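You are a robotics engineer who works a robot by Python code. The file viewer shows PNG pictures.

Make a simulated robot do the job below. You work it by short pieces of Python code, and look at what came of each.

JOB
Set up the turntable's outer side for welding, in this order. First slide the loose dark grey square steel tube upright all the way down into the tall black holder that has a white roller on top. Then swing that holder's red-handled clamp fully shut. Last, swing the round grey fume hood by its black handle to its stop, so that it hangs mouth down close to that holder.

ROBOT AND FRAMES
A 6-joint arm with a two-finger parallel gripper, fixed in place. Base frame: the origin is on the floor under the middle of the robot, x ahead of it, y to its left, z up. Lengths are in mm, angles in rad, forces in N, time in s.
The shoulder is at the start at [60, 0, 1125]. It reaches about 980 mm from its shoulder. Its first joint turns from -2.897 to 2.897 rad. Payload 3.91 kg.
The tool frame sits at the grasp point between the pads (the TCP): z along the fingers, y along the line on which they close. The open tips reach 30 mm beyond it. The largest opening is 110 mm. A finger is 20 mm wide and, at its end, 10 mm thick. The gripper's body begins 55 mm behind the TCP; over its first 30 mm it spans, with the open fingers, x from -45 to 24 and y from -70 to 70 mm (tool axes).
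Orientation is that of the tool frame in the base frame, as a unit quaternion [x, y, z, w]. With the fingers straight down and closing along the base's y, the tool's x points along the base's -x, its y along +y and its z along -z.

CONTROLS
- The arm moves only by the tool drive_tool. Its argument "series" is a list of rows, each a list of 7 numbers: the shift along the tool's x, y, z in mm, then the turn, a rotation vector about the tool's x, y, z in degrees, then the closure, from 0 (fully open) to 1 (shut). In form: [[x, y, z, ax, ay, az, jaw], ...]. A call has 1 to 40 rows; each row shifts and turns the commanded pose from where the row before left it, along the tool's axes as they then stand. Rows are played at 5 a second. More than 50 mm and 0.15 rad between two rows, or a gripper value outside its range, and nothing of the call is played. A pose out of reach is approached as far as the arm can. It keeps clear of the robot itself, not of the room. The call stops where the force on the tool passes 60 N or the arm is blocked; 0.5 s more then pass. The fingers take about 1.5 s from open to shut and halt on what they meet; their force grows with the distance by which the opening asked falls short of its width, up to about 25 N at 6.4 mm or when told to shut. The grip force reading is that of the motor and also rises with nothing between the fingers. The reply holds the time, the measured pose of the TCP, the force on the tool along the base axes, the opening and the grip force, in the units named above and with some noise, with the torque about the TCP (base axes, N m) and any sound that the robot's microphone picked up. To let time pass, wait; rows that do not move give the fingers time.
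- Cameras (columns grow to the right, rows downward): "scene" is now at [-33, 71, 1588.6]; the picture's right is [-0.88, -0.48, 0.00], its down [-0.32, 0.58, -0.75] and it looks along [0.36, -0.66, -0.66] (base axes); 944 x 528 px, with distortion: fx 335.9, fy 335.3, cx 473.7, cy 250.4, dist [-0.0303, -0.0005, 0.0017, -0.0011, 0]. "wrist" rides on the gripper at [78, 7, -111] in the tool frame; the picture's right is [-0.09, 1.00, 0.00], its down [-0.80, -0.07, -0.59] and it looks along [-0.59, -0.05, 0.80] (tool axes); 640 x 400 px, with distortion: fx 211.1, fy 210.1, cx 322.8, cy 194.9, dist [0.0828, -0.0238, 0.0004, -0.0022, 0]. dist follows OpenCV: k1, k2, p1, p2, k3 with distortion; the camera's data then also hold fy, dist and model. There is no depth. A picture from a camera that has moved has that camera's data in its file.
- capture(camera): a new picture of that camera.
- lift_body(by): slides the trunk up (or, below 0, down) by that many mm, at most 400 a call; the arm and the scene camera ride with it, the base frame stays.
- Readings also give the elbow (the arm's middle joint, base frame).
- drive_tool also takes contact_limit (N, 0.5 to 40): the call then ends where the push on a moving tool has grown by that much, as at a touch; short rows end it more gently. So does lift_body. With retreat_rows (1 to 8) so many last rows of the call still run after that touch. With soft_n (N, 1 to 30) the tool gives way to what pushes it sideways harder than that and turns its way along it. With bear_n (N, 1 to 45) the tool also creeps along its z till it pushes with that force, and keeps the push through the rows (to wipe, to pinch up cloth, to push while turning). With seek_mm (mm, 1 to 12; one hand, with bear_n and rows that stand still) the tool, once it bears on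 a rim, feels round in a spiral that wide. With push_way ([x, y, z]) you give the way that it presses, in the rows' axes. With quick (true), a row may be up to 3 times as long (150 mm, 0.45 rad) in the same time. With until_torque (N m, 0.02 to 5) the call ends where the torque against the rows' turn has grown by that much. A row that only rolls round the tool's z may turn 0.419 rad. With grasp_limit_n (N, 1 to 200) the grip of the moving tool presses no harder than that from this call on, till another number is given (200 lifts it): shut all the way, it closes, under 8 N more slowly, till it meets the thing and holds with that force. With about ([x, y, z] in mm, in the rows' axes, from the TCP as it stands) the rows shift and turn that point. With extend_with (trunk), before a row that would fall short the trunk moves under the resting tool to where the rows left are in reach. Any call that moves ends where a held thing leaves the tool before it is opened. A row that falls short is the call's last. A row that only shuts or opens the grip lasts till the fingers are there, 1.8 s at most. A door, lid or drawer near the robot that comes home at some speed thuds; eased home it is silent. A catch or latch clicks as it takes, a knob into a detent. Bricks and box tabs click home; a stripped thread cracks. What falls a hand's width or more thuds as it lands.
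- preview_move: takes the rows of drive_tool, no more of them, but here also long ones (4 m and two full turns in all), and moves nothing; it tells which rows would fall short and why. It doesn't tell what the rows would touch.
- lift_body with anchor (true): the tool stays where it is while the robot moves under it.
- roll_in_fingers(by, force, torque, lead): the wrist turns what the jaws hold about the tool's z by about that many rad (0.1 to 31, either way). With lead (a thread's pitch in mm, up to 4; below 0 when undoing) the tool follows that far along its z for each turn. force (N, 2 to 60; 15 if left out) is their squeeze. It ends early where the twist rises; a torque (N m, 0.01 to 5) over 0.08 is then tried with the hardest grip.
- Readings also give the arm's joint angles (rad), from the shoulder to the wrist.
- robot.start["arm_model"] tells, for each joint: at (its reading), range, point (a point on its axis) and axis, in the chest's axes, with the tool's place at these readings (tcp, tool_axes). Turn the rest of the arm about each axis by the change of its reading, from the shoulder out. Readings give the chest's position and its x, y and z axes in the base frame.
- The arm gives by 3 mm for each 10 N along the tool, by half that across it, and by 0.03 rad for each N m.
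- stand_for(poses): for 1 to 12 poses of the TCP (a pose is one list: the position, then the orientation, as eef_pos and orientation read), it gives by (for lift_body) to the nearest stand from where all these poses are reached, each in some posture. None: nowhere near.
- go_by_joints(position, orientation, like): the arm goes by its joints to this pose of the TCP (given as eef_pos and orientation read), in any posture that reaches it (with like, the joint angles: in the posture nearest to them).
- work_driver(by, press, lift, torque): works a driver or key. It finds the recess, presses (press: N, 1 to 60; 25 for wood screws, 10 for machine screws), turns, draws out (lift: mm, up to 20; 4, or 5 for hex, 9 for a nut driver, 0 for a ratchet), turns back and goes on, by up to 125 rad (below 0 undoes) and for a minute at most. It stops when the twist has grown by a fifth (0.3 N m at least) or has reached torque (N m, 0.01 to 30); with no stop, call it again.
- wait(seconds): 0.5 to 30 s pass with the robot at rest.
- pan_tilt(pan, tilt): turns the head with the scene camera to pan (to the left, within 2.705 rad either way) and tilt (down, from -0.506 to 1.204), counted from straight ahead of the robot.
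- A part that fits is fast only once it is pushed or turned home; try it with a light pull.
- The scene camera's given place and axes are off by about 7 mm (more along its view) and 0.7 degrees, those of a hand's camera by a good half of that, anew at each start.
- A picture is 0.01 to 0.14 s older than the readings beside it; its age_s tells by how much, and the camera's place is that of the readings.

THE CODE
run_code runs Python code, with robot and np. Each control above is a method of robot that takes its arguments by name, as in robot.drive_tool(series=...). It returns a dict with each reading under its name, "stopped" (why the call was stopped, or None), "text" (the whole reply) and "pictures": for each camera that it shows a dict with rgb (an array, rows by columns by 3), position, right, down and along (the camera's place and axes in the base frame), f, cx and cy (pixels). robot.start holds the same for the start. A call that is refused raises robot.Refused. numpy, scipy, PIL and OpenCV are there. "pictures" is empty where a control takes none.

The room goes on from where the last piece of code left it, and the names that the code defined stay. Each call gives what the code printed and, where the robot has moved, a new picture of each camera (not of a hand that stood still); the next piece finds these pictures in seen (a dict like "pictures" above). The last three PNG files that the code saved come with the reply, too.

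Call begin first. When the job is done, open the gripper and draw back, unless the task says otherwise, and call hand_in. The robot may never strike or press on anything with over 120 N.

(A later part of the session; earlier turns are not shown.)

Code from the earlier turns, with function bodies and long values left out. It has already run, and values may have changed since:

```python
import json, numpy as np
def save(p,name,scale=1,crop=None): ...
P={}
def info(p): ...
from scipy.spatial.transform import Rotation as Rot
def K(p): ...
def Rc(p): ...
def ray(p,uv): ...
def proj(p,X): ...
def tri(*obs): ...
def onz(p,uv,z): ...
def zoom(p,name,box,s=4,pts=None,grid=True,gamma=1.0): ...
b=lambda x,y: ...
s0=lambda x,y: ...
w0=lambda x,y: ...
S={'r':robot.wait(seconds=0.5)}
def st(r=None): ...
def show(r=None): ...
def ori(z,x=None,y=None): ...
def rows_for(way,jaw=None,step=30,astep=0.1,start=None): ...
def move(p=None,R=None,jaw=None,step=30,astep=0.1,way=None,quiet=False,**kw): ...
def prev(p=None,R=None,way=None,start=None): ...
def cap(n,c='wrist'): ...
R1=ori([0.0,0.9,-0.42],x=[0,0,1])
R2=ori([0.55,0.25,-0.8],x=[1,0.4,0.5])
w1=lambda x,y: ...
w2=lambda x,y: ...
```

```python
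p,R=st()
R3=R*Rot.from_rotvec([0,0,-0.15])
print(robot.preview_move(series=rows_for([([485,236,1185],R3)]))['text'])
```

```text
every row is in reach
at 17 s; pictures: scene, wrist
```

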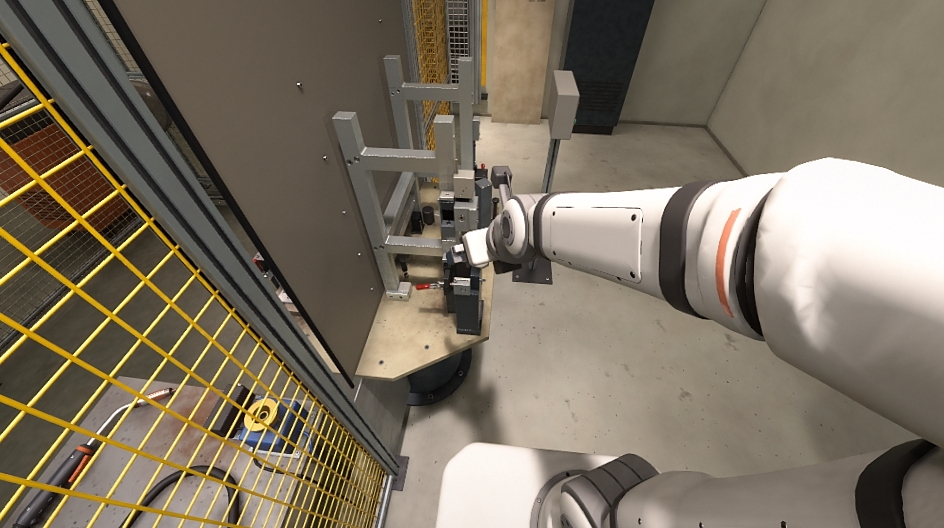

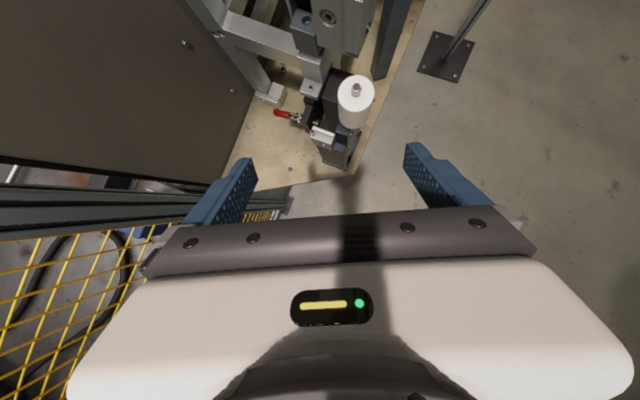

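```python
move([485,236,1175],R3,contact_limit=8)
cap('w3');print(info(P['w3']));zoom(P['w3'],'a.png',(240,80,400,220),7,gamma=0.7)
```

```text
{'stopped': None, 'eef_pos': [483.8, 235.1, 1173.2], 'orientation': [0.903, 0.278, 0.321, -0.071], 'wrist_force': [0.1, 0.2, 0.2], 'ft_torque': [-0.03, -0.03, 0.0], 'opening': 110.0, 'grasp_force': 0.0, 'joint angles': [-0.501, 0.0, 0.0, 2.21, 0.035, 0.26, 3.016], 'elbow': [92.5, 19.2, 1527.7]} 1123.9
  >> ["joints allow a turn about the tool's z of: [0.0, -6.109]"]
{'position': [477.6, 230.4, 1310.2], 'right': [0.489, -0.872, -0.003], 'down': [-0.872, -0.488, -0.034], 'along': [0.029, 0.019, -0.999], 'f': 211.1, 'cx': 322.8, 'cy': 194.9, 'fy': 210.1, 'dist': [0.083, -0.024, 0.0, -0.002, 0.0], 'model': None, 'age_s': 0.05, 'rgb': None}
at 22 s; pictures: scene, wrist, a.png
```

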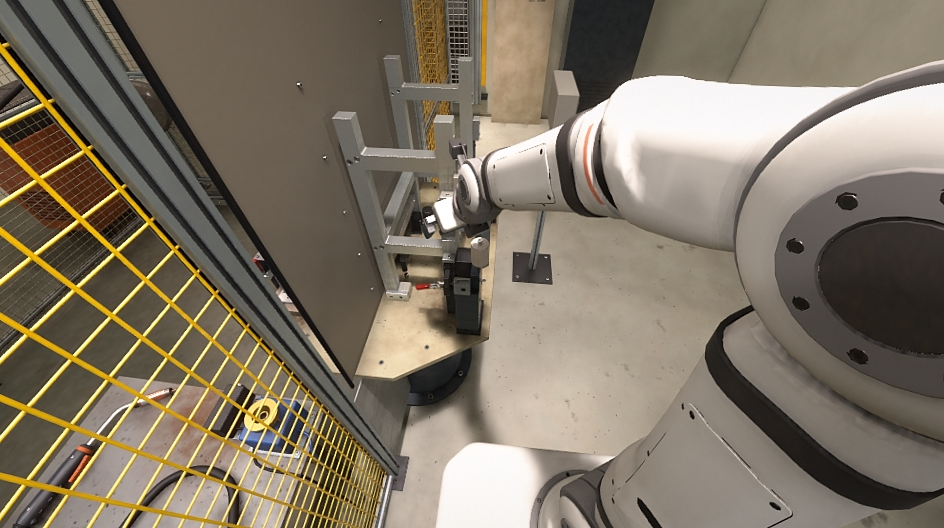

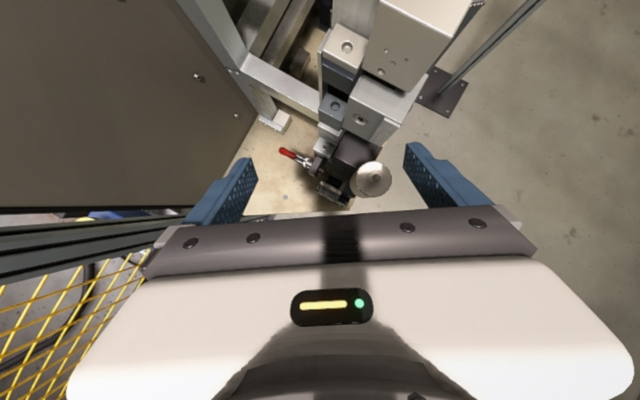

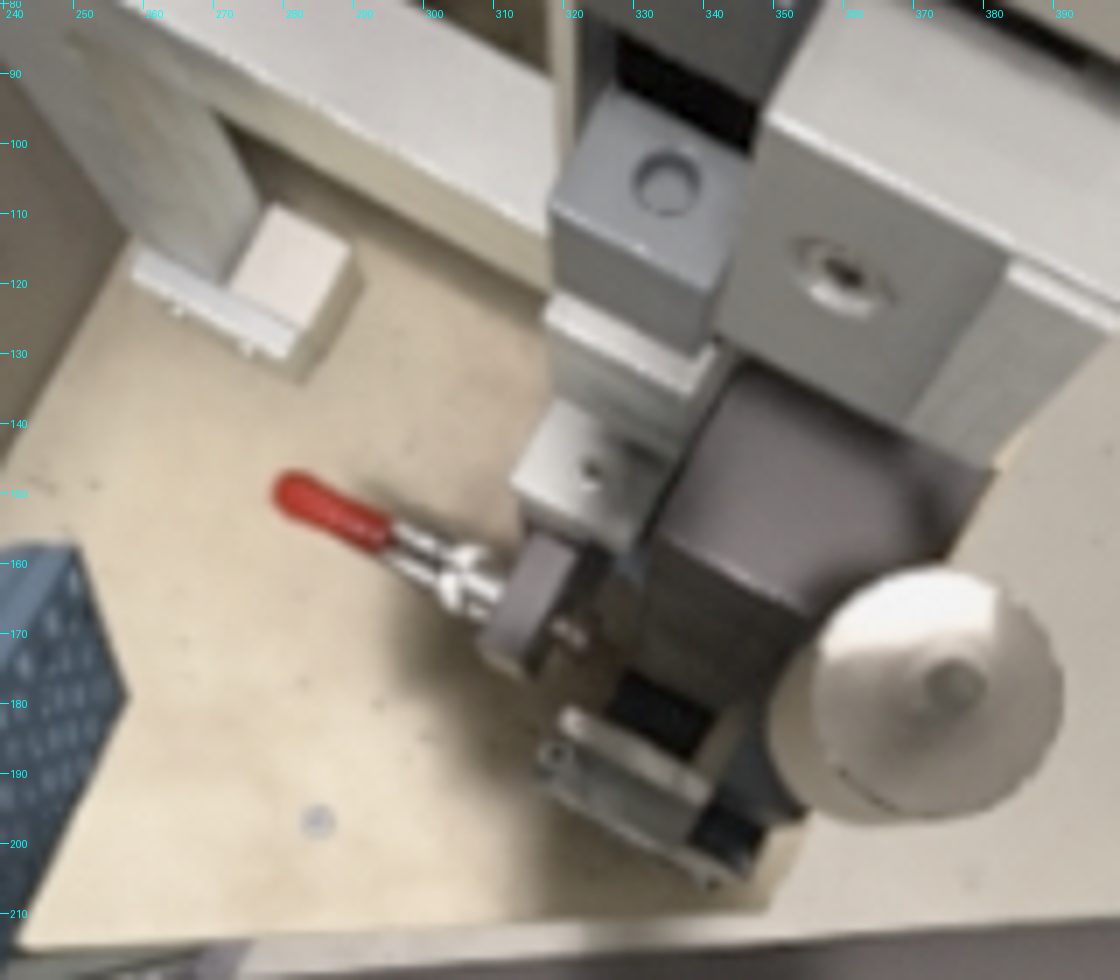

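```python
print('table corner at panel',onz(P['b'],b(180,1020),760),onz(P['b'],b(325,1050),760),onz(P['b'],b(320,700),760))
print('fence post base',onz(P['a'],(440,497),0),onz(P['a'],(428,497),0))
cap('e','scene')
print('post edge', tri((P['a'],(428,394)),(P['b'],b(165,1068))))
print('panel screw',tri((P['w3'],(197.5,76)),(P['w2'],w2(57,172)),(P['b'],b(237,543))))
w3=lambda x,y:(x/7+240-.5,y/7+80-.5)
print('black block corner',tri((P['w1'],w1(596,424)),(P['w2'],w2(608,387)),(P['w3'],w3(650,532))))
print('al pin',tri((P['w2'],w2(570,532)),(P['w3'],w3(553,752)),(P['w0'],w0(399,312))))
print('red',tri((P['w2'],w2(416,447)),(P['w0'],w0(515,316)),(P['w3'],w3(278,485))))
p,R=st()
R4=R*Rot.from_rotvec([0,0,-0.25])
print(robot.preview_move(series=rows_for([([420,280,1150],R4),([410,300,1060],R4)]))['text'])
```

```text
table corner at panel [341.5 492.2 760. ] [341.9 395.6 760. ] [602.1 490.7 760. ]
fence post base [269.4 489.5   0. ] [246.5 531.2   0. ]
post edge (array([374.1, 555. , 593.7]), [[-0.1, 1.1], [-0.1, -1.1]])
panel screw (array([553.5, 498. , 977.8]), [[-1.9, -0.9], [0.9, -0.1], [0.4, 0.4]])
black block corner (array([544.5, 252.3, 998.6]), [[-0.2, 0.4], [-0.5, -0.8], [0.2, 0.3]])
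al pin (array([492.2, 250.4, 975.5]), [[-0.9, 1.7], [-1.6, 1.1], [-1.2, 2.4]])
red (array([523.4, 358.3, 899.2]), [[-0.6, 0.9], [-1.4, 2.0], [-1.7, 1.0]])
would fall short: row 1, 2, 3, 5, 7 (row 1: joint 6 at its end (1 is at the shoulder); short by 19.0 mm and 0.052 rad; another posture of the arm reaches the last pose; with extend_with the robot looks for a place from which the rows are in reach)
at 22 s; pictures: scene, wrist
```

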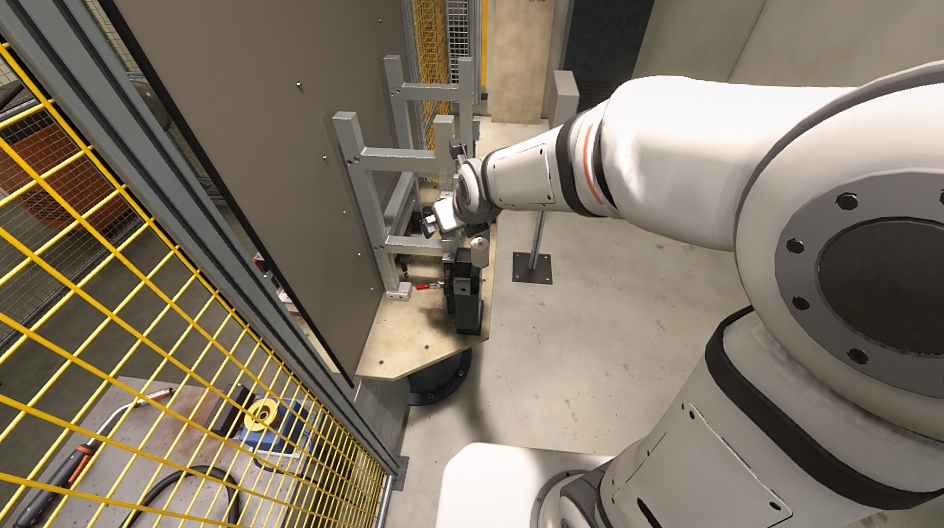

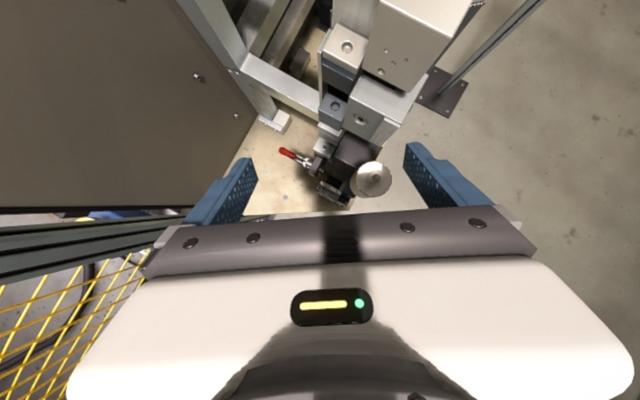

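```python
AM=robot.start['arm_model']
from scipy.optimize import least_squares
JI=[0,1,3,4,5,6]
def fk(q,cz=None,pts=False):
    cz=S['r']['chest position'][2] if cz is None else cz
    R=Rot.identity();t=np.zeros(3);L=[]
    for i in JI:
        a=np.array(AM['axis'][i]);c=np.array(AM['point'][i])
        L.append(R.apply(c)+t+[0,0,cz])
        Ri=Rot.from_rotvec(a/np.linalg.norm(a)*(q[i]-AM['at'][i]))
        t=R.apply(c-Ri.apply(c))+t;R=R*Ri
    p=R.apply(AM['tcp'])+t+[0,0,cz];Rt=R*Rot.from_matrix(np.array(AM['tool_axes']).T)
    return (p,Rt,L) if pts else (p,Rt)
def ik(p,R,q0=None,cz=None):
    q0=np.array(S['r']['joint angles'] if q0 is None else q0,float)
    lo=np.array([AM['range'][i][0] for i in JI]);hi=np.array([AM['range'][i][1] for i in JI])
    def full(x): q=np.zeros(7);q[JI]=x;return q
    def f(x):
        pp,RR=fk(full(x),cz);return np.r_[pp-p,200*(RR.inv()*R).as_rotvec()]
    s=least_squares(f,np.clip(q0[JI],lo+1e-4,hi-1e-4),bounds=(lo,hi))
    return full(s.x).round(3),round(float(np.linalg.norm(s.fun)),1)
print(fk(S['r']['joint angles'])[0],S['r']['eef_pos'])
def plan(way,q=None,cz=None,start=None,n=4):
    p0,R0=start or st();q=S['r']['joint angles'] if q is None else q
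    for p1,R1 in way:
        p1=p0 if p1 is None else np.array(p1,float);R1=R0 if R1 is None else R1
        rv=(R0.inv()*R1).as_rotvec();emax=0
        for i in range(1,n+1):
            q,e=ik(p0+(p1-p0)*i/n,R0*Rot.from_rotvec(rv*i/n),q,cz);emax=max(e,emax)
        L=fk(q,cz,True)[2]
        print(p1,'q',q[JI],'err',emax,'elbow',L[2].round(),'wrist',L[4].round())
        p0,R0=p1,R1
    return q
Rd=lambda az: ori([0,0,-1],x=[np.cos(az),np.sin(az),0])
R5=ori([0.5,0,-0.87],x=[-1,0,0])
way=[([420,160,1200],st()[1]*Rot.from_rotvec([0,0,-0.5])),([420,60,1200],Rd(np.pi/2)),([420,100,1200],Rd(np.pi)),([400,290,1170],Rd(np.pi)),([450,295,1110],R5)]
plan(way);prev(way=way)
```

```text
[ 484.37807452  234.46033158 1173.16962002] [483.8, 235.1, 1173.2]
[ 420.  160. 1200.] q [-0.372 -0.266  2.381  0.248  0.372  2.215] err 0.0 elbow [  -4.  -25. 1520.] wrist [ 309.   97. 1361.]
[ 420.   60. 1200.] q [-0.165 -0.061  2.064 -0.     1.139  1.736] err 0.0 elbow [  73.    2. 1526.] wrist [ 420.   60. 1405.]
[ 420.  100. 1200.] q [-0.271 -0.04   2.042 -0.     1.14   0.271] err 0.0 elbow [  81.    6. 1525.] wrist [ 420.  100. 1405.]
[ 400.  290. 1170.] q [-0.706  0.161  1.891 -0.     1.089  0.706] err 0.0 elbow [ 137.   66. 1513.] wrist [ 400.  290. 1375.]
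[ 450.  295. 1110.] q [-0.798  0.192  2.119 -0.722  0.57   1.364] err 0.0 elbow [ 139.   81. 1510.] wrist [ 348.  295. 1288.]
every row is in reach
at 22 s; pictures: scene, wrist
```

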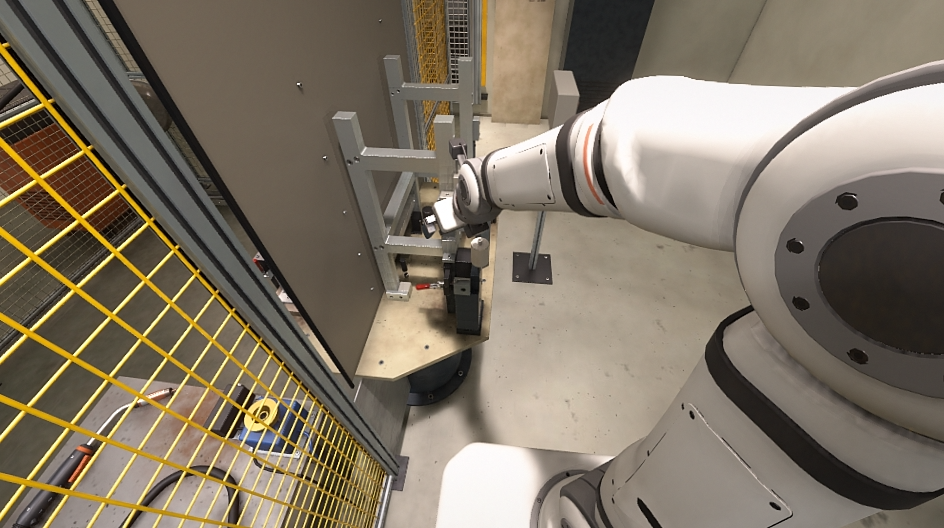

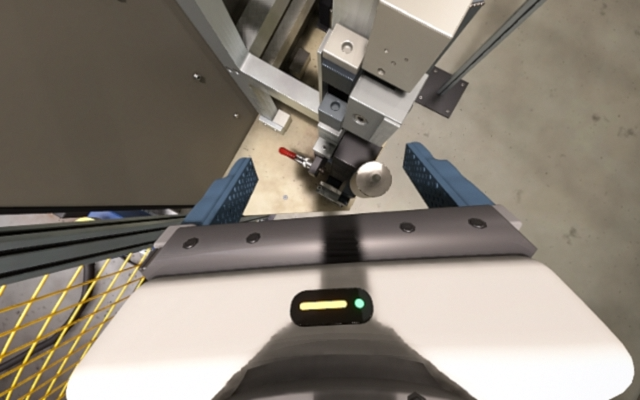

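```python
move(way=way[:4])
cap('w4')
move(way=way[4:])
cap('w5');zoom(P['w5'],'a.png',(200,40,420,220),6,gamma=0.7)
```

```text
{'stopped': None, 'eef_pos': [399.8, 292.4, 1173.0], 'orientation': [0.003, 1.0, -0.001, 0.004], 'wrist_force': [-1.0, 0.4, -0.2], 'ft_torque': [0.01, 0.01, -0.01], 'opening': 110.0, 'grasp_force': 0.0, 'joint angles': [-0.712, 0.161, 0.0, 1.885, -0.007, 1.094, 0.721], 'elbow': [133.0, 64.8, 1517.1]} 1123.9
  >> ["joints allow a turn about the tool's z of: [2.269, -3.665]"]
{'stopped': None, 'eef_pos': [450.8, 293.9, 1108.8], 'orientation': [-0.001, 0.967, 0.002, 0.256], 'wrist_force': [0.3, 0.0, -0.3], 'ft_torque': [0.02, 0.01, 0.0], 'opening': 110.0, 'grasp_force': 0.0, 'joint angles': [-0.791, 0.197, 0.0, 2.117, -0.712, 0.562, 1.349], 'elbow': [141.0, 81.8, 1511.4]} 1124.0
  >> ["joints allow a turn about the tool's z of: [1.571, -4.363]"]
at 32 s; pictures: scene, wrist, a.png
```

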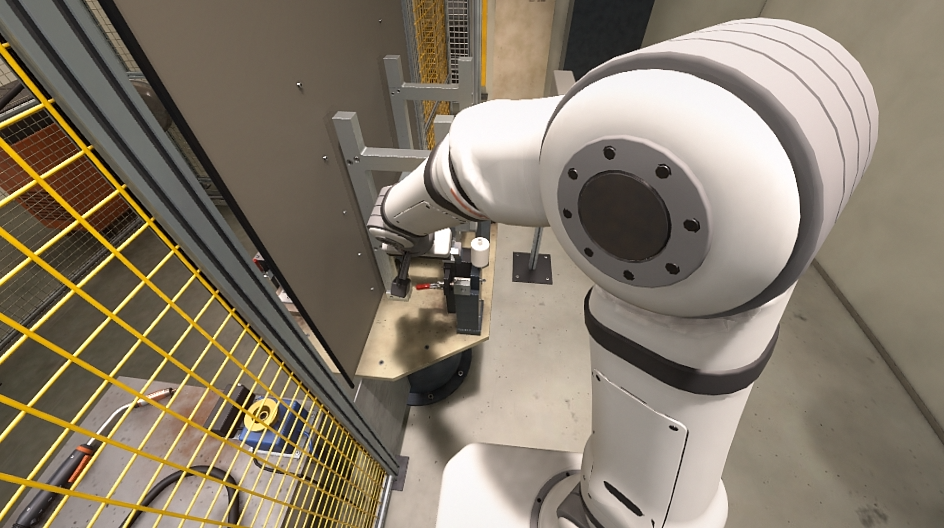

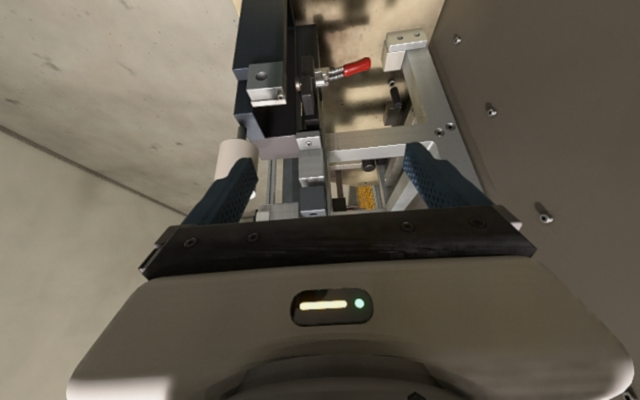

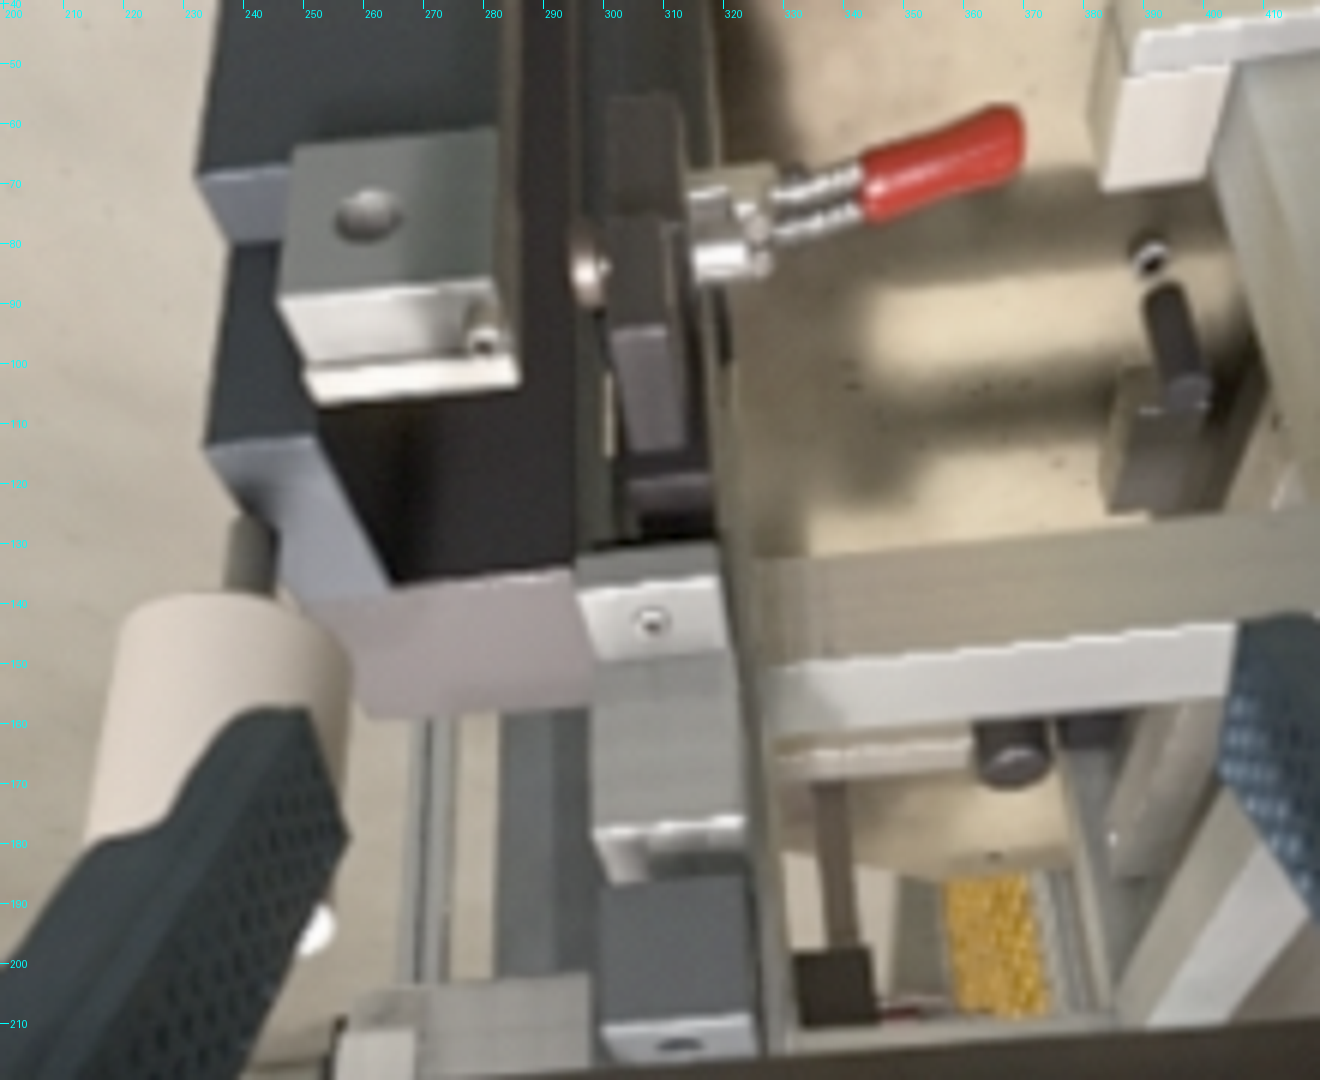

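```python
R6=ori([0.68,0,-0.73],x=[-1,0,0])
way=[([430,330,1060],R6),([445,330,985],R6)]
plan(way);prev(way=way)
```

```text
[ 430.  330. 1060.] q [-0.962  0.317  2.218 -1.4    0.603  2.173] err 0.0 elbow [ 152.  132. 1492.] wrist [ 290.  330. 1210.]
[445. 330. 985.] q [-0.932  0.5    2.219 -1.699  0.584  2.503] err 0.0 elbow [ 194.  180. 1457.] wrist [ 305.  330. 1135.]
every row is in reach
at 32 s; pictures: scene, wrist
```

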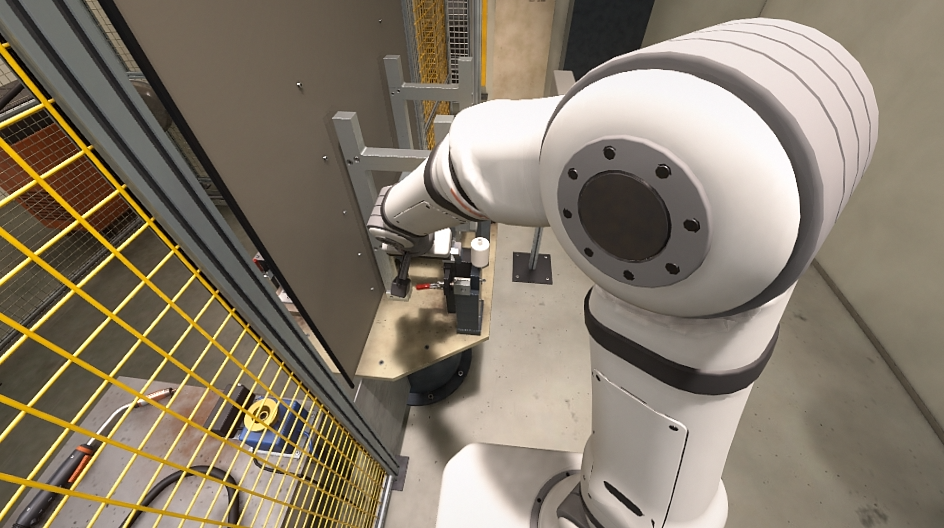

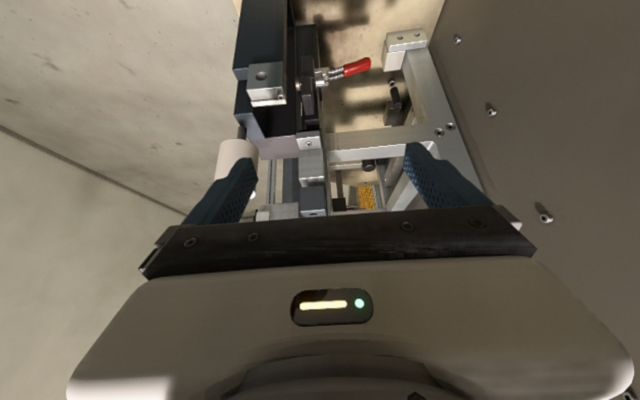

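```python
move(way=way[:1],jaw=0.0)
cap('w6')
move(way=way[1:],contact_limit=8)
cap('w7')
def zf(p,name,box,s=6,gamma=0.7,pts=None): zoom(p,name,box,s,gamma=gamma,pts=pts)
zf(P['w6'],'a.png',(180,20,400,200));zf(P['w7'],'b.png',(170,40,390,220))
```

```text
{'stopped': None, 'eef_pos': [433.1, 330.4, 1060.0], 'orientation': [-0.001, 0.931, -0.002, 0.365], 'wrist_force': [0.4, -1.1, 0.0], 'ft_torque': [0.05, 0.02, 0.01], 'opening': 110.0, 'grasp_force': 0.1, 'joint angles': [-0.958, 0.319, 0.0, 2.211, -1.391, 0.604, 2.157], 'elbow': [151.7, 133.4, 1493.5]} 1124.0
  >> ["joints allow a turn about the tool's z of: [0.873, -5.061]"]
{'stopped': None, 'eef_pos': [445.1, 330.7, 986.6], 'orientation': [0.0, 0.929, -0.002, 0.37], 'wrist_force': [0.7, 0.3, 1.3], 'ft_torque': [-0.02, -0.01, 0.01], 'opening': 110.0, 'grasp_force': 0.2, 'joint angles': [-0.937, 0.501, 0.0, 2.22, -1.7, 0.592, 2.506], 'elbow': [191.7, 181.0, 1459.1]} 1124.0
  >> ["joints allow a turn about the tool's z of: [0.524, -5.411]"]
at 37 s; pictures: scene, wrist, a.png, b.png
```

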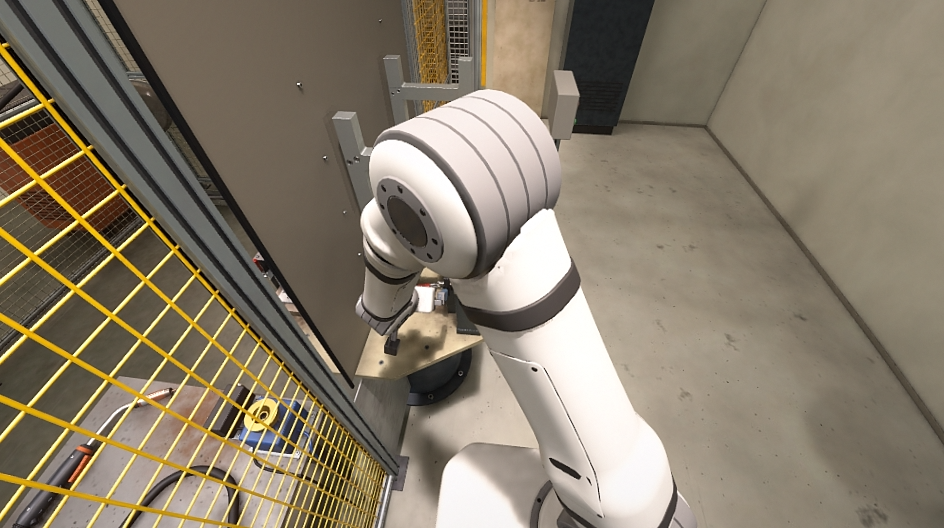

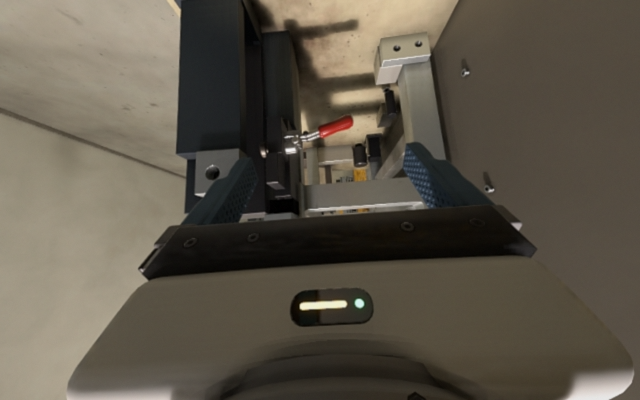

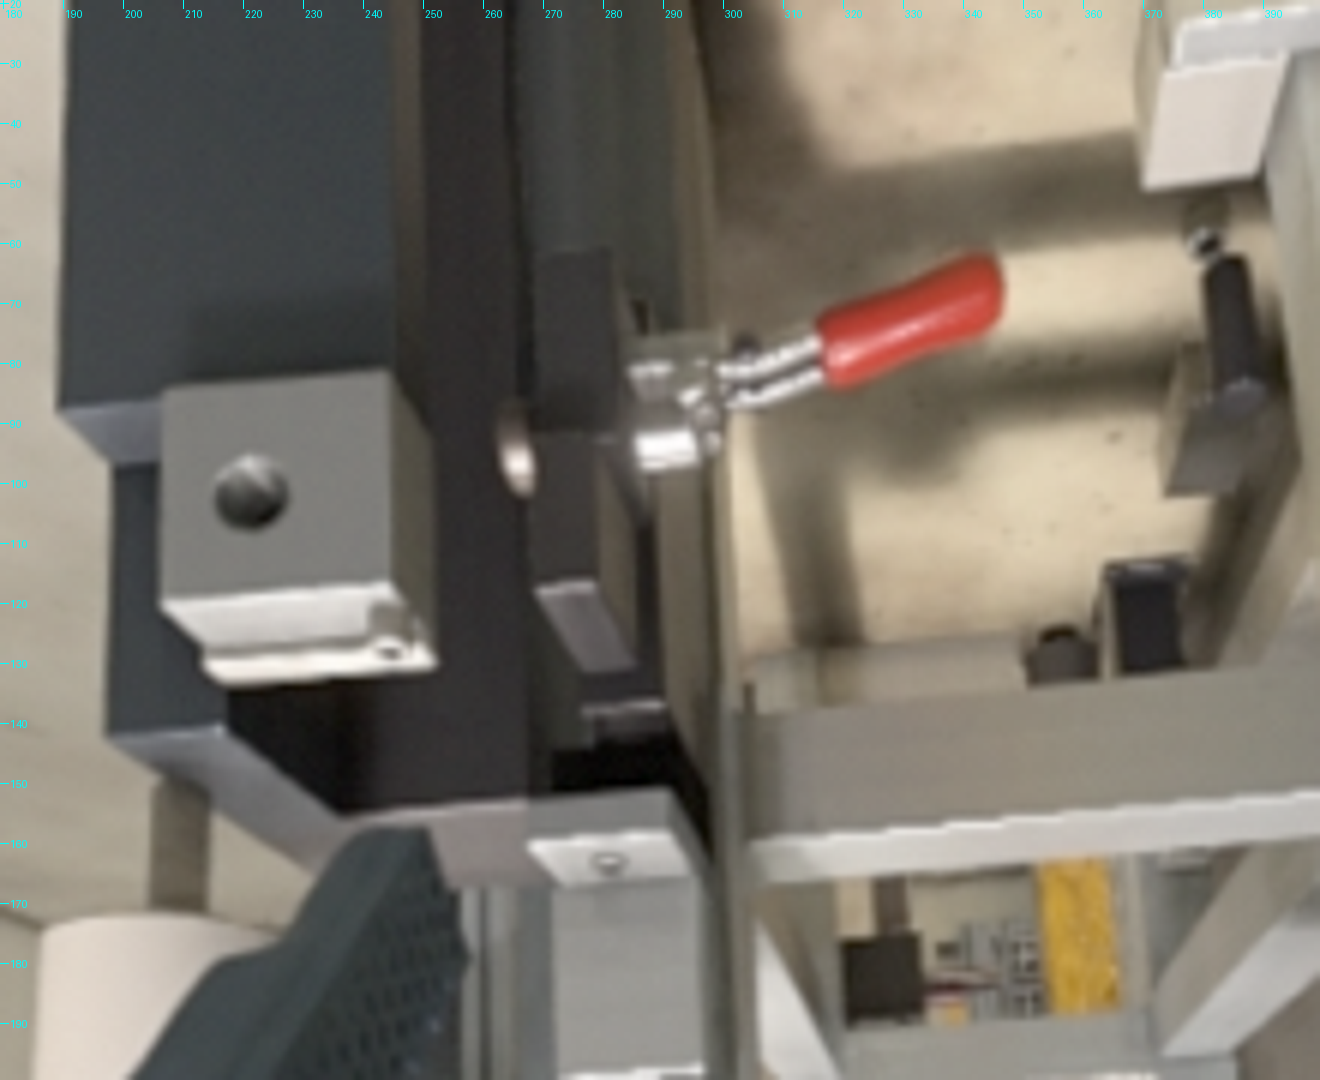

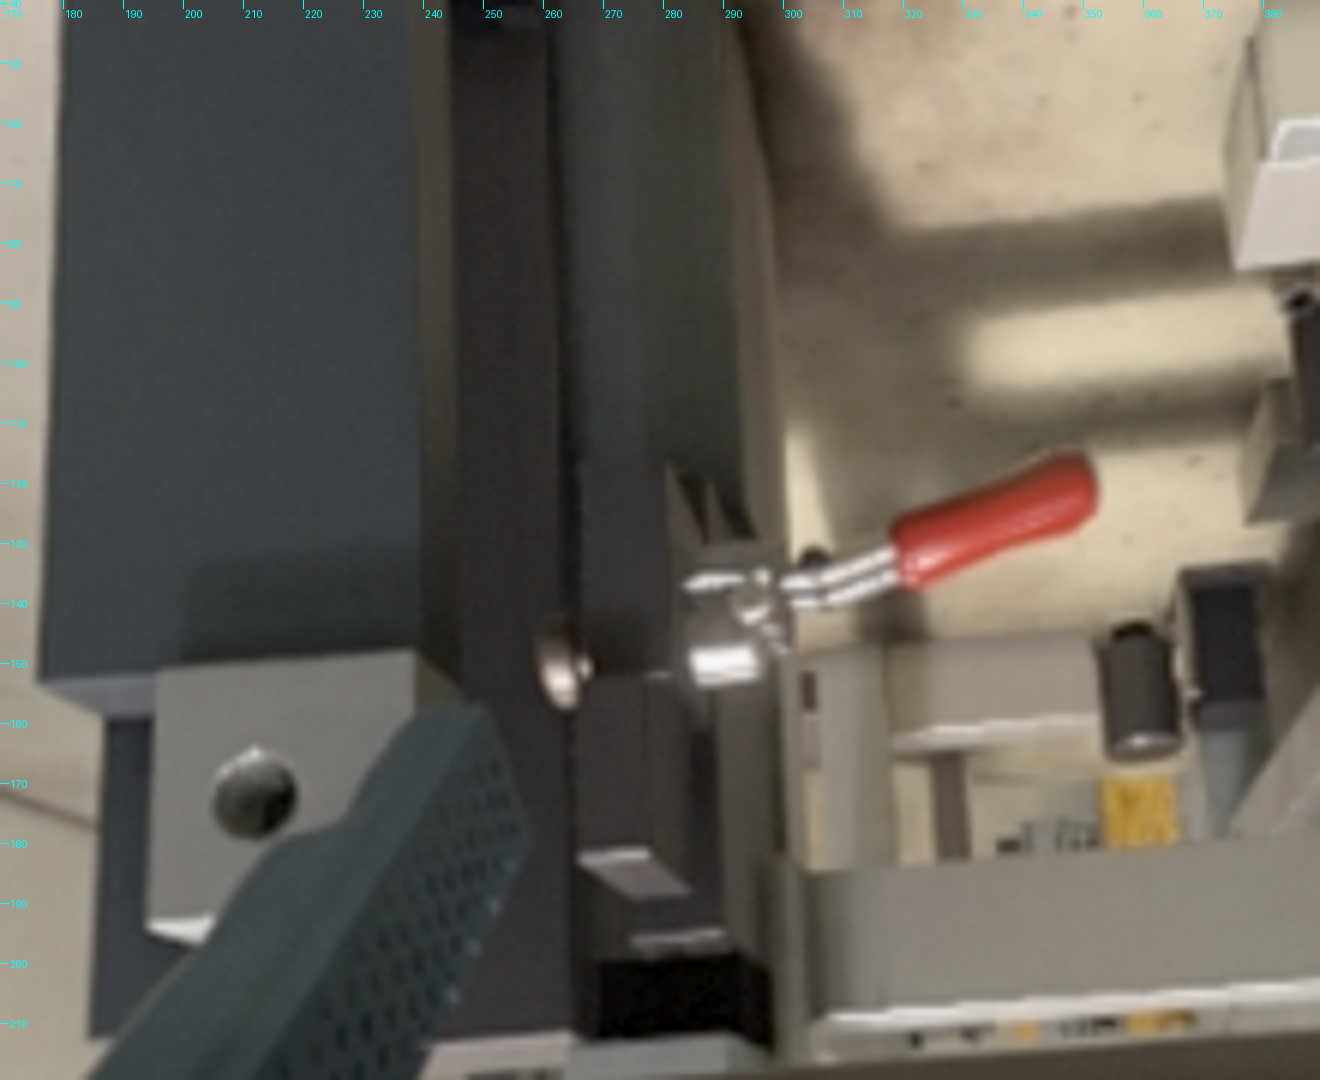

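```python
zz=lambda x0,y0,s:(lambda x,y:(x/s+x0-.5,y/s+y0-.5))
w5=zz(200,40,6);w6=zz(180,20,6);w7=zz(170,40,6)
OBS={
'al_bl':[('w5',w5(293,145)),('w6',w6(163,388)),('w7',w7(157,670))],
'al_br':[('w5',w5(497,128)),('w6',w6(388,370)),('w7',w7(415,650))],
'al_tl':[('w5',w5(279,296)),('w6',w6(162,602)),('w7',w7(148,922))],
'al_tr':[('w5',w5(493,281)),('w6',w6(390,584))],
'hole':[('w5',w5(368,215)),('w6',w6(251,492)),('w7',w7(255,794)),('w2',w2(614,578))],
'pl_l':[('w5',w5(313,402)),('w6',w6(215,685)),('w3',w3(712,785)),('w2',w2(659,535))],
'pl_r':[('w5',w5(519,383)),('w6',w6(437,665)),('w3',w3(572,707)),('w2',w2(573,504))],
'alpin':[('w5',w5(483,345)),('w6',w6(392,650)),('w3',w3(553,752)),('w2',w2(570,532)),('w0',w0(399,312))],
'blk_r':[('w5',w5(577,571)),('w6',w6(527,802)),('w3',w3(650,532)),('w2',w2(608,387)),('w1',w1(596,424))],
'blk_l':[('w5',w5(395,585)),('w6',w6(340,820))],
'side_o':[('w5',w5(207,445)),('w6',w6(106,738)),('w7',w7(90,1037)),('w2',w2(714,540))],
'side_i':[('w5',w5(313,435)),('w6',w6(222,727)),('w2',w2(663,528))],
'step':[('w5',w5(197,177)),('w6',w6(57,410)),('w7',w7(38,682)),('w2',w2(698,608))],
'sscrew':[('w5',w5(652,623)),('w6',w6(609,862)),('w3',w3(592,470)),('w2',w2(563,349)),('w1',w1(598,392)),('w0',w0(434,424))],
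'rollpin':[('w1',w1(541,381)),('w2',w2(747,349)),('w0',w0(369,449)),('w3',w3(958,684))],
'tscrew':[('w0',w0(385,130)),('w2',w2(481,677)),('w3',w3(317,822)),('w1',w1(519,542))],
'pscrew':[('w3',(197.5,76)),('w2',w2(57,172)),('w5',(490.5,110)),('w7',(487.5,186))],
'bighole':[('w2',w2(546,81)),('w3',w3(666,183)),('w5',w5(681,1045)),('w0',w0(514,519))],
'bolt':[('w2',w2(453,283)),('w5',w5(1150,258)),('w6',w6(1205,243)),('w7',w7(1300,300))],
}
def corr(p,d):
    q=dict(p);R=Rc(p);U,_,Vt=np.linalg.svd(R);R=U@Vt
    q['position']=np.array(p['position'])+R@d[:3]
    R2=R@Rot.from_rotvec(d[3:6]).as_matrix();q['right'],q['down'],q['along']=R2.T
    return q
def BA(OBS,verbose=True):
    names=list(OBS);X0=np.array([tri(*[(P[v],uv) for v,uv in OBS[n]])[0] for n in names])
    views=sorted({v for n in names for v,_ in OBS[n]})
    def f(x):
        d=x[:6];X=x[6:].reshape(-1,3);C={v:corr(P[v],d) for v in views};r=[]
        for n,Xi in zip(names,X):
            for v,uv in OBS[n]: r+=list((proj(C[v],Xi)[0]-uv)/0.4)
        return np.r_[r,d[:3]/4,d[3:]/0.007]
    s=least_squares(f,np.r_[np.zeros(6),X0.ravel()],loss='soft_l1',x_scale=np.r_[[1]*3,[.003]*3,np.ones(X0.size)])
    d=s.x[:6];cov=np.linalg.inv(s.jac.T@s.jac)
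    print('d',d.round(4),'sd',np.sqrt(np.diag(cov)[:6]).round(4))
    X={}
    for n,Xi in zip(names,s.x[6:].reshape(-1,3)):
        X[n]=Xi
        if verbose: print(n,Xi.round(1),[(v,(proj(corr(P[v],d),Xi)[0]-uv).round(1).tolist()) for v,uv in OBS[n]])
    return d,X
DW,XW=BA(OBS)
```

```text
d [-4.6572e+00  4.7391e+00  1.7103e+00  5.0000e-03  1.1000e-03  8.3000e-03] sd [0.4268 0.812  0.8356 0.002  0.0013 0.0019]
al_bl [484.1 216.1 939.8] [('w5', [-0.4, 0.1]), ('w6', [-0.0, -0.4]), ('w7', [0.3, 0.2])]
al_br [484.9 252.7 939.2] [('w5', [-0.7, 0.0]), ('w6', [0.2, -0.3]), ('w7', [0.1, 0.2])]
al_tl [484.4 216.2 977.1] [('w5', [-0.4, 0.1]), ('w6', [-0.1, -0.6]), ('w7', [0.5, 0.3])]
al_tr [484.8 252.6 977.3] [('w5', [-0.5, -0.1]), ('w6', [0.4, 0.1])]
hole [483.7 230.8 959.9] [('w5', [-0.4, -0.1]), ('w6', [0.2, -0.3]), ('w7', [0.4, 0.4]), ('w2', [0.5, 0.2])]
pl_l [499.9 216.5 984.1] [('w5', [-0.2, -0.3]), ('w6', [0.7, 0.2]), ('w3', [-0.1, 0.2]), ('w2', [0.4, -0.0])]
pl_r [500.4 253.3 983. ] [('w5', [-0.5, -0.4]), ('w6', [-0.0, 0.1]), ('w3', [-0.8, -0.3]), ('w2', [0.1, -0.6])]
alpin [489.7 250.2 985.7] [('w5', [-0.1, -0.4]), ('w6', [-0.1, 0.0]), ('w3', [0.2, 0.1]), ('w2', [-0.2, -1.0]), ('w0', [1.6, 0.5])]
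blk_r [541.5 255.2 991.5] [('w5', [-0.7, -0.0]), ('w6', [0.2, 0.3]), ('w3', [-0.1, -0.3]), ('w2', [-0.5, 0.4]), ('w1', [0.3, 0.4])]
blk_l [539.4 218.3 992.9] [('w5', [-0.2, -0.1]), ('w6', [0.2, 0.0])]
side_o [502.8 195.8 989.8] [('w5', [-0.9, 0.2]), ('w6', [0.2, -0.7]), ('w7', [0.3, 0.2]), ('w2', [0.0, 0.4])]
side_i [501.3 216.2 990.7] [('w5', [-0.3, -0.0]), ('w6', [0.0, -0.1]), ('w2', [-0.3, -0.5])]
step [489.  195.6 938.3] [('w5', [-0.8, -0.1]), ('w6', [0.2, -0.3]), ('w7', [0.5, 0.5]), ('w2', [0.4, 0.3])]
sscrew [ 544.   270.8 1004.3] [('w5', [-0.2, -0.2]), ('w6', [0.2, 0.1]), ('w3', [-0.0, -0.1]), ('w2', [0.5, 0.1]), ('w1', [0.0, -0.1]), ('w0', [0.3, -0.1])]
rollpin [ 522.6  196.7 1085.4] [('w1', [-0.3, 0.1]), ('w2', [0.7, 0.2]), ('w0', [0.5, 0.3]), ('w3', [-0.2, -0.4])]
tscrew [437.  329.8 751. ] [('w0', [0.1, 0.3]), ('w2', [0.2, -0.0]), ('w3', [-0.3, -0.2]), ('w1', [-0.5, 0.3])]
pscrew [551.  495.7 978.2] [('w3', [-0.1, -0.2]), ('w2', [2.6, 0.7]), ('w5', [-0.1, 0.4]), ('w7', [0.4, 0.0])]
bighole [ 566.4  271.1 1089.4] [('w2', [-0.1, 0.1]), ('w3', [-0.2, -0.0]), ('w5', [-0.1, 0.1]), ('w0', [-0.7, 0.8])]
bolt [668.8 439.9 767.4] [('w2', [-0.4, -0.7]), ('w5', [-0.3, -0.2]), ('w6', [0.3, -0.7]), ('w7', [-0.5, 0.3])]
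at 37 s; pictures: none, as the robot has not moved
```

```python
C=lambda v:corr(P[v],DW) if v[0]=='w' else P[v]
def T(*o): 
    X,e=tri(*[(C(v),uv) for v,uv in o]);return X,e
def onp(v,uv,ax,val):
    o,d=ray(C(v),uv);return (o+d*(val-o[ax])/d[ax]).round(1)
print('floor',onp('w3',w3(622,672),0,540.5),onp('w3',w3(718,715),0,540.5),onp('w7',w7(500,30),0,540.5))
print('pad',T(('w5',w5(590,272)),('w6',w6(516,458)),('w7',w7(562,668))))
print('red tip',T(('w5',w5(1022,133)),('w6',w6(1003,285)),('w7',w7(1098,482)),('w3',w3(276,485))))
print('red base',T(('w5',w5(864,188)),('w6',w6(822,352)),('w7',w7(897,555)),('w3',w3(386,537))))
print('tube top',T(('w1',w1(1036,333)),('b',b(741,295)),('s0',s0(167,252))))
print('tube corners b', T(('w1',w1(831,628)),('w0',w0(143,555)),('w2',w2(818,322))))
print('tube corners b', T(('w0',w0(115,578)),('w2',w2(864,310))))
print('big block',T(('w3',w3(768,113)),('w1',w1(597,168)),('w0',w0(545,548))))
zoom(P['w4'],'a.png',(170,60,430,240),5,gamma=0.7)
zoom(P['w7'],'b.png',(160,0,340,100),7,gamma=0.5)
```

```text
floor [540.5 255.1 765.6] [540.5 217.1 788.1] [540.5 246.5 779.8]
pad (array([523.9, 261.4, 927.2]), [[-1.2, -0.2], [0.8, -0.5], [0.7, 0.6]])
red tip (array([522.9, 357.8, 901.4]), [[-0.0, -0.3], [0.3, -0.5], [-0.1, 0.6], [0.1, -0.1]])
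red base (array([523.5, 322.1, 911.3]), [[-0.7, -0.4], [0.5, -0.2], [0.5, 0.6], [0.2, 0.0]])
tube top (array([ 750.7,  207. , 1072.8]), [[0.2, 0.2], [0.5, 0.9], [-2.4, 0.1]])
tube corners b (array([731.6, 209.9, 747.4]), [[-0.0, 0.0], [0.0, 0.1], [-0.0, 0.2]])
tube corners b (array([745.6, 185.6, 754.1]), [[-0.1, -0.3], [0.1, -0.7]])
big block (array([ 556.4,  255.4, 1140.9]), [[-0.1, 0.2], [-0.5, 0.7], [0.2, 0.4]])
at 37 s; pictures: a.png, b.png
```

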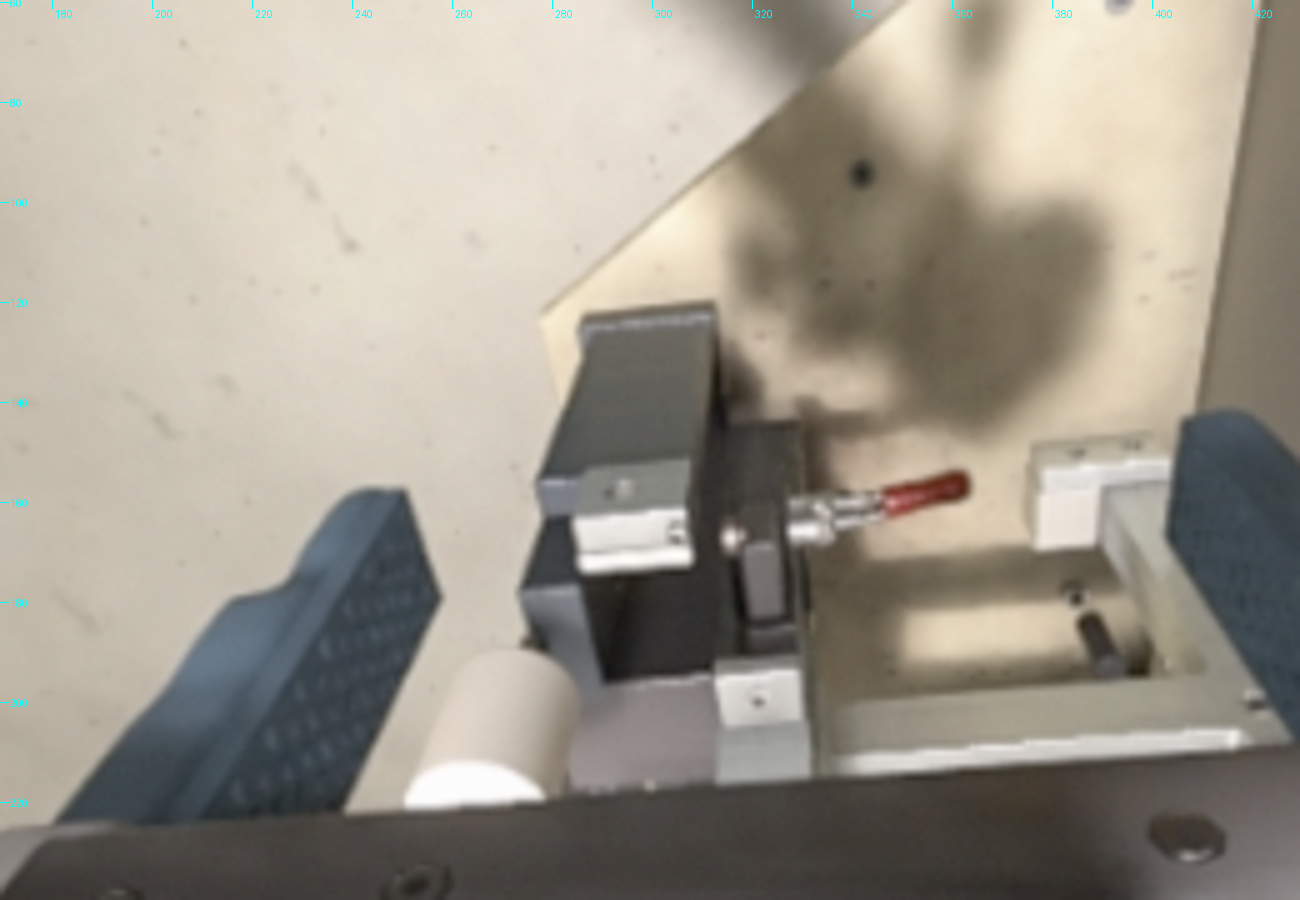

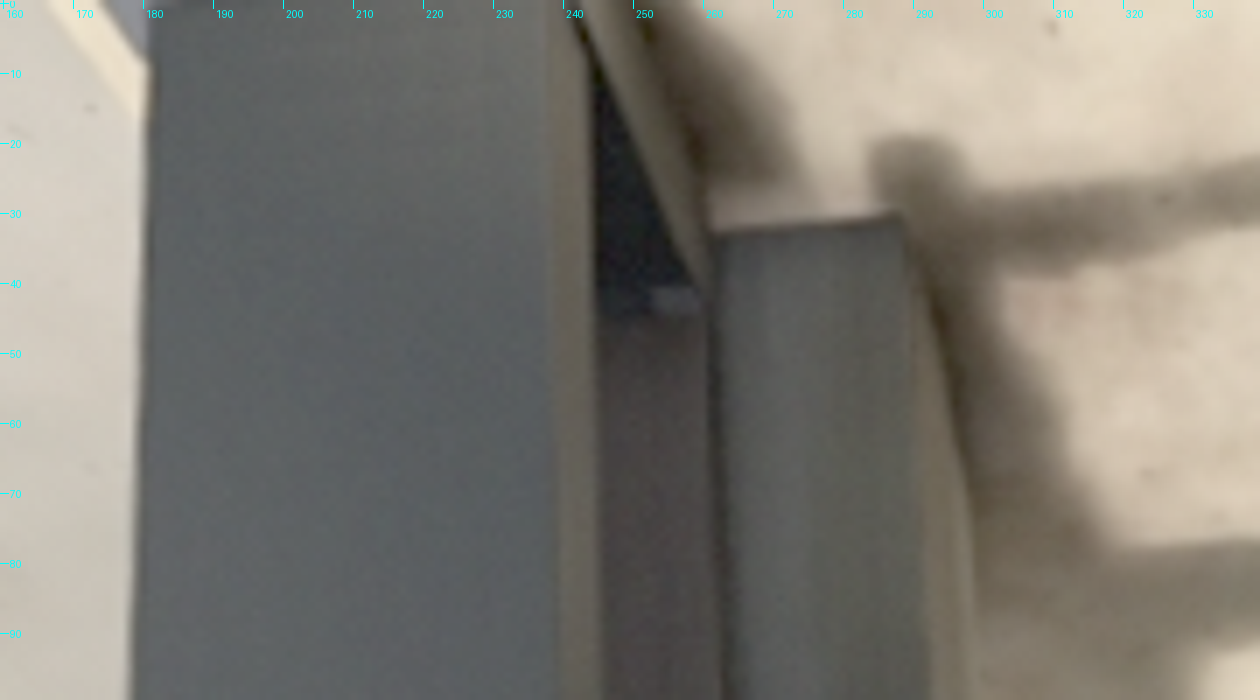

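```python
R1=ori([0.0,0.9,-0.42],x=[0,0,1])
way=[([430,330,1060],R6),([410,290,1170],Rd(np.pi)),([420,60,1200],Rd(np.pi)),([520,20,1200],Rd(np.pi/2)),([660,70,1120],R1)]
plan(way)
move(way=way)
cap('w8')
move([780,80,1090],ori([0,1,-0.2],x=[0,0,1]))
cap('w9')
zf(P['w8'],'a.png',(300,40,520,220));zf(P['w9'],'b.png',(190,40,410,220))
```

```text
[ 430.  330. 1060.] q [-0.962  0.317  2.218 -1.4    0.603  2.173] err 0.0 elbow [ 152.  132. 1492.] wrist [ 290.  330. 1210.]
[ 410.  290. 1170.] q [-0.692  0.179  1.868 -0.     1.095  0.692] err 0.0 elbow [ 143.   69. 1511.] wrist [ 410.  290. 1375.]
[ 420.   60. 1200.] q [-0.165 -0.061  2.064 -0.     1.138  0.165] err 0.0 elbow [  73.    2. 1526.] wrist [ 420.   60. 1405.]
[ 520.   20. 1200.] q [-0.043  0.168  1.796 -0.     1.177  1.614] err 0.0 elbow [ 164.    4. 1512.] wrist [ 520.   20. 1405.]
[ 660.   70. 1120.] q [0.191 0.723 1.494 1.111 1.453 0.91 ] err 0.0 elbow [ 348.  -56. 1399.] wrist [ 660. -116. 1206.]
{'stopped': None, 'eef_pos': [663.0, 67.5, 1117.5], 'orientation': [0.596, 0.594, 0.381, -0.383], 'wrist_force': [0.4, 0.3, 0.7], 'ft_torque': [-0.03, -0.03, 0.01], 'opening': 110.0, 'grasp_force': 0.1, 'joint angles': [0.194, 0.735, 0.0, 1.484, 1.114, 1.457, 0.913], 'elbow': [352.8, -56.8, 1394.3]} 1124.0
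  >> ["joints allow a turn about the tool's z of: [2.094, -3.84]"]
{'stopped': None, 'eef_pos': [778.7, 80.6, 1091.2], 'orientation': [0.548, 0.55, 0.445, -0.447], 'wrist_force': [-0.4, -0.4, 0.3], 'ft_torque': [-0.02, 0.03, -0.01], 'opening': 110.0, 'grasp_force': 0.0, 'joint angles': [0.166, 1.141, 0.0, 0.874, 1.311, 1.632, 1.1], 'elbow': [435.1, -61.6, 1255.3]} 1124.0
  >> ["joints allow a turn about the tool's z of: [1.92, -4.014]"]
at 49 s; pictures: scene, wrist, a.png, b.png
```

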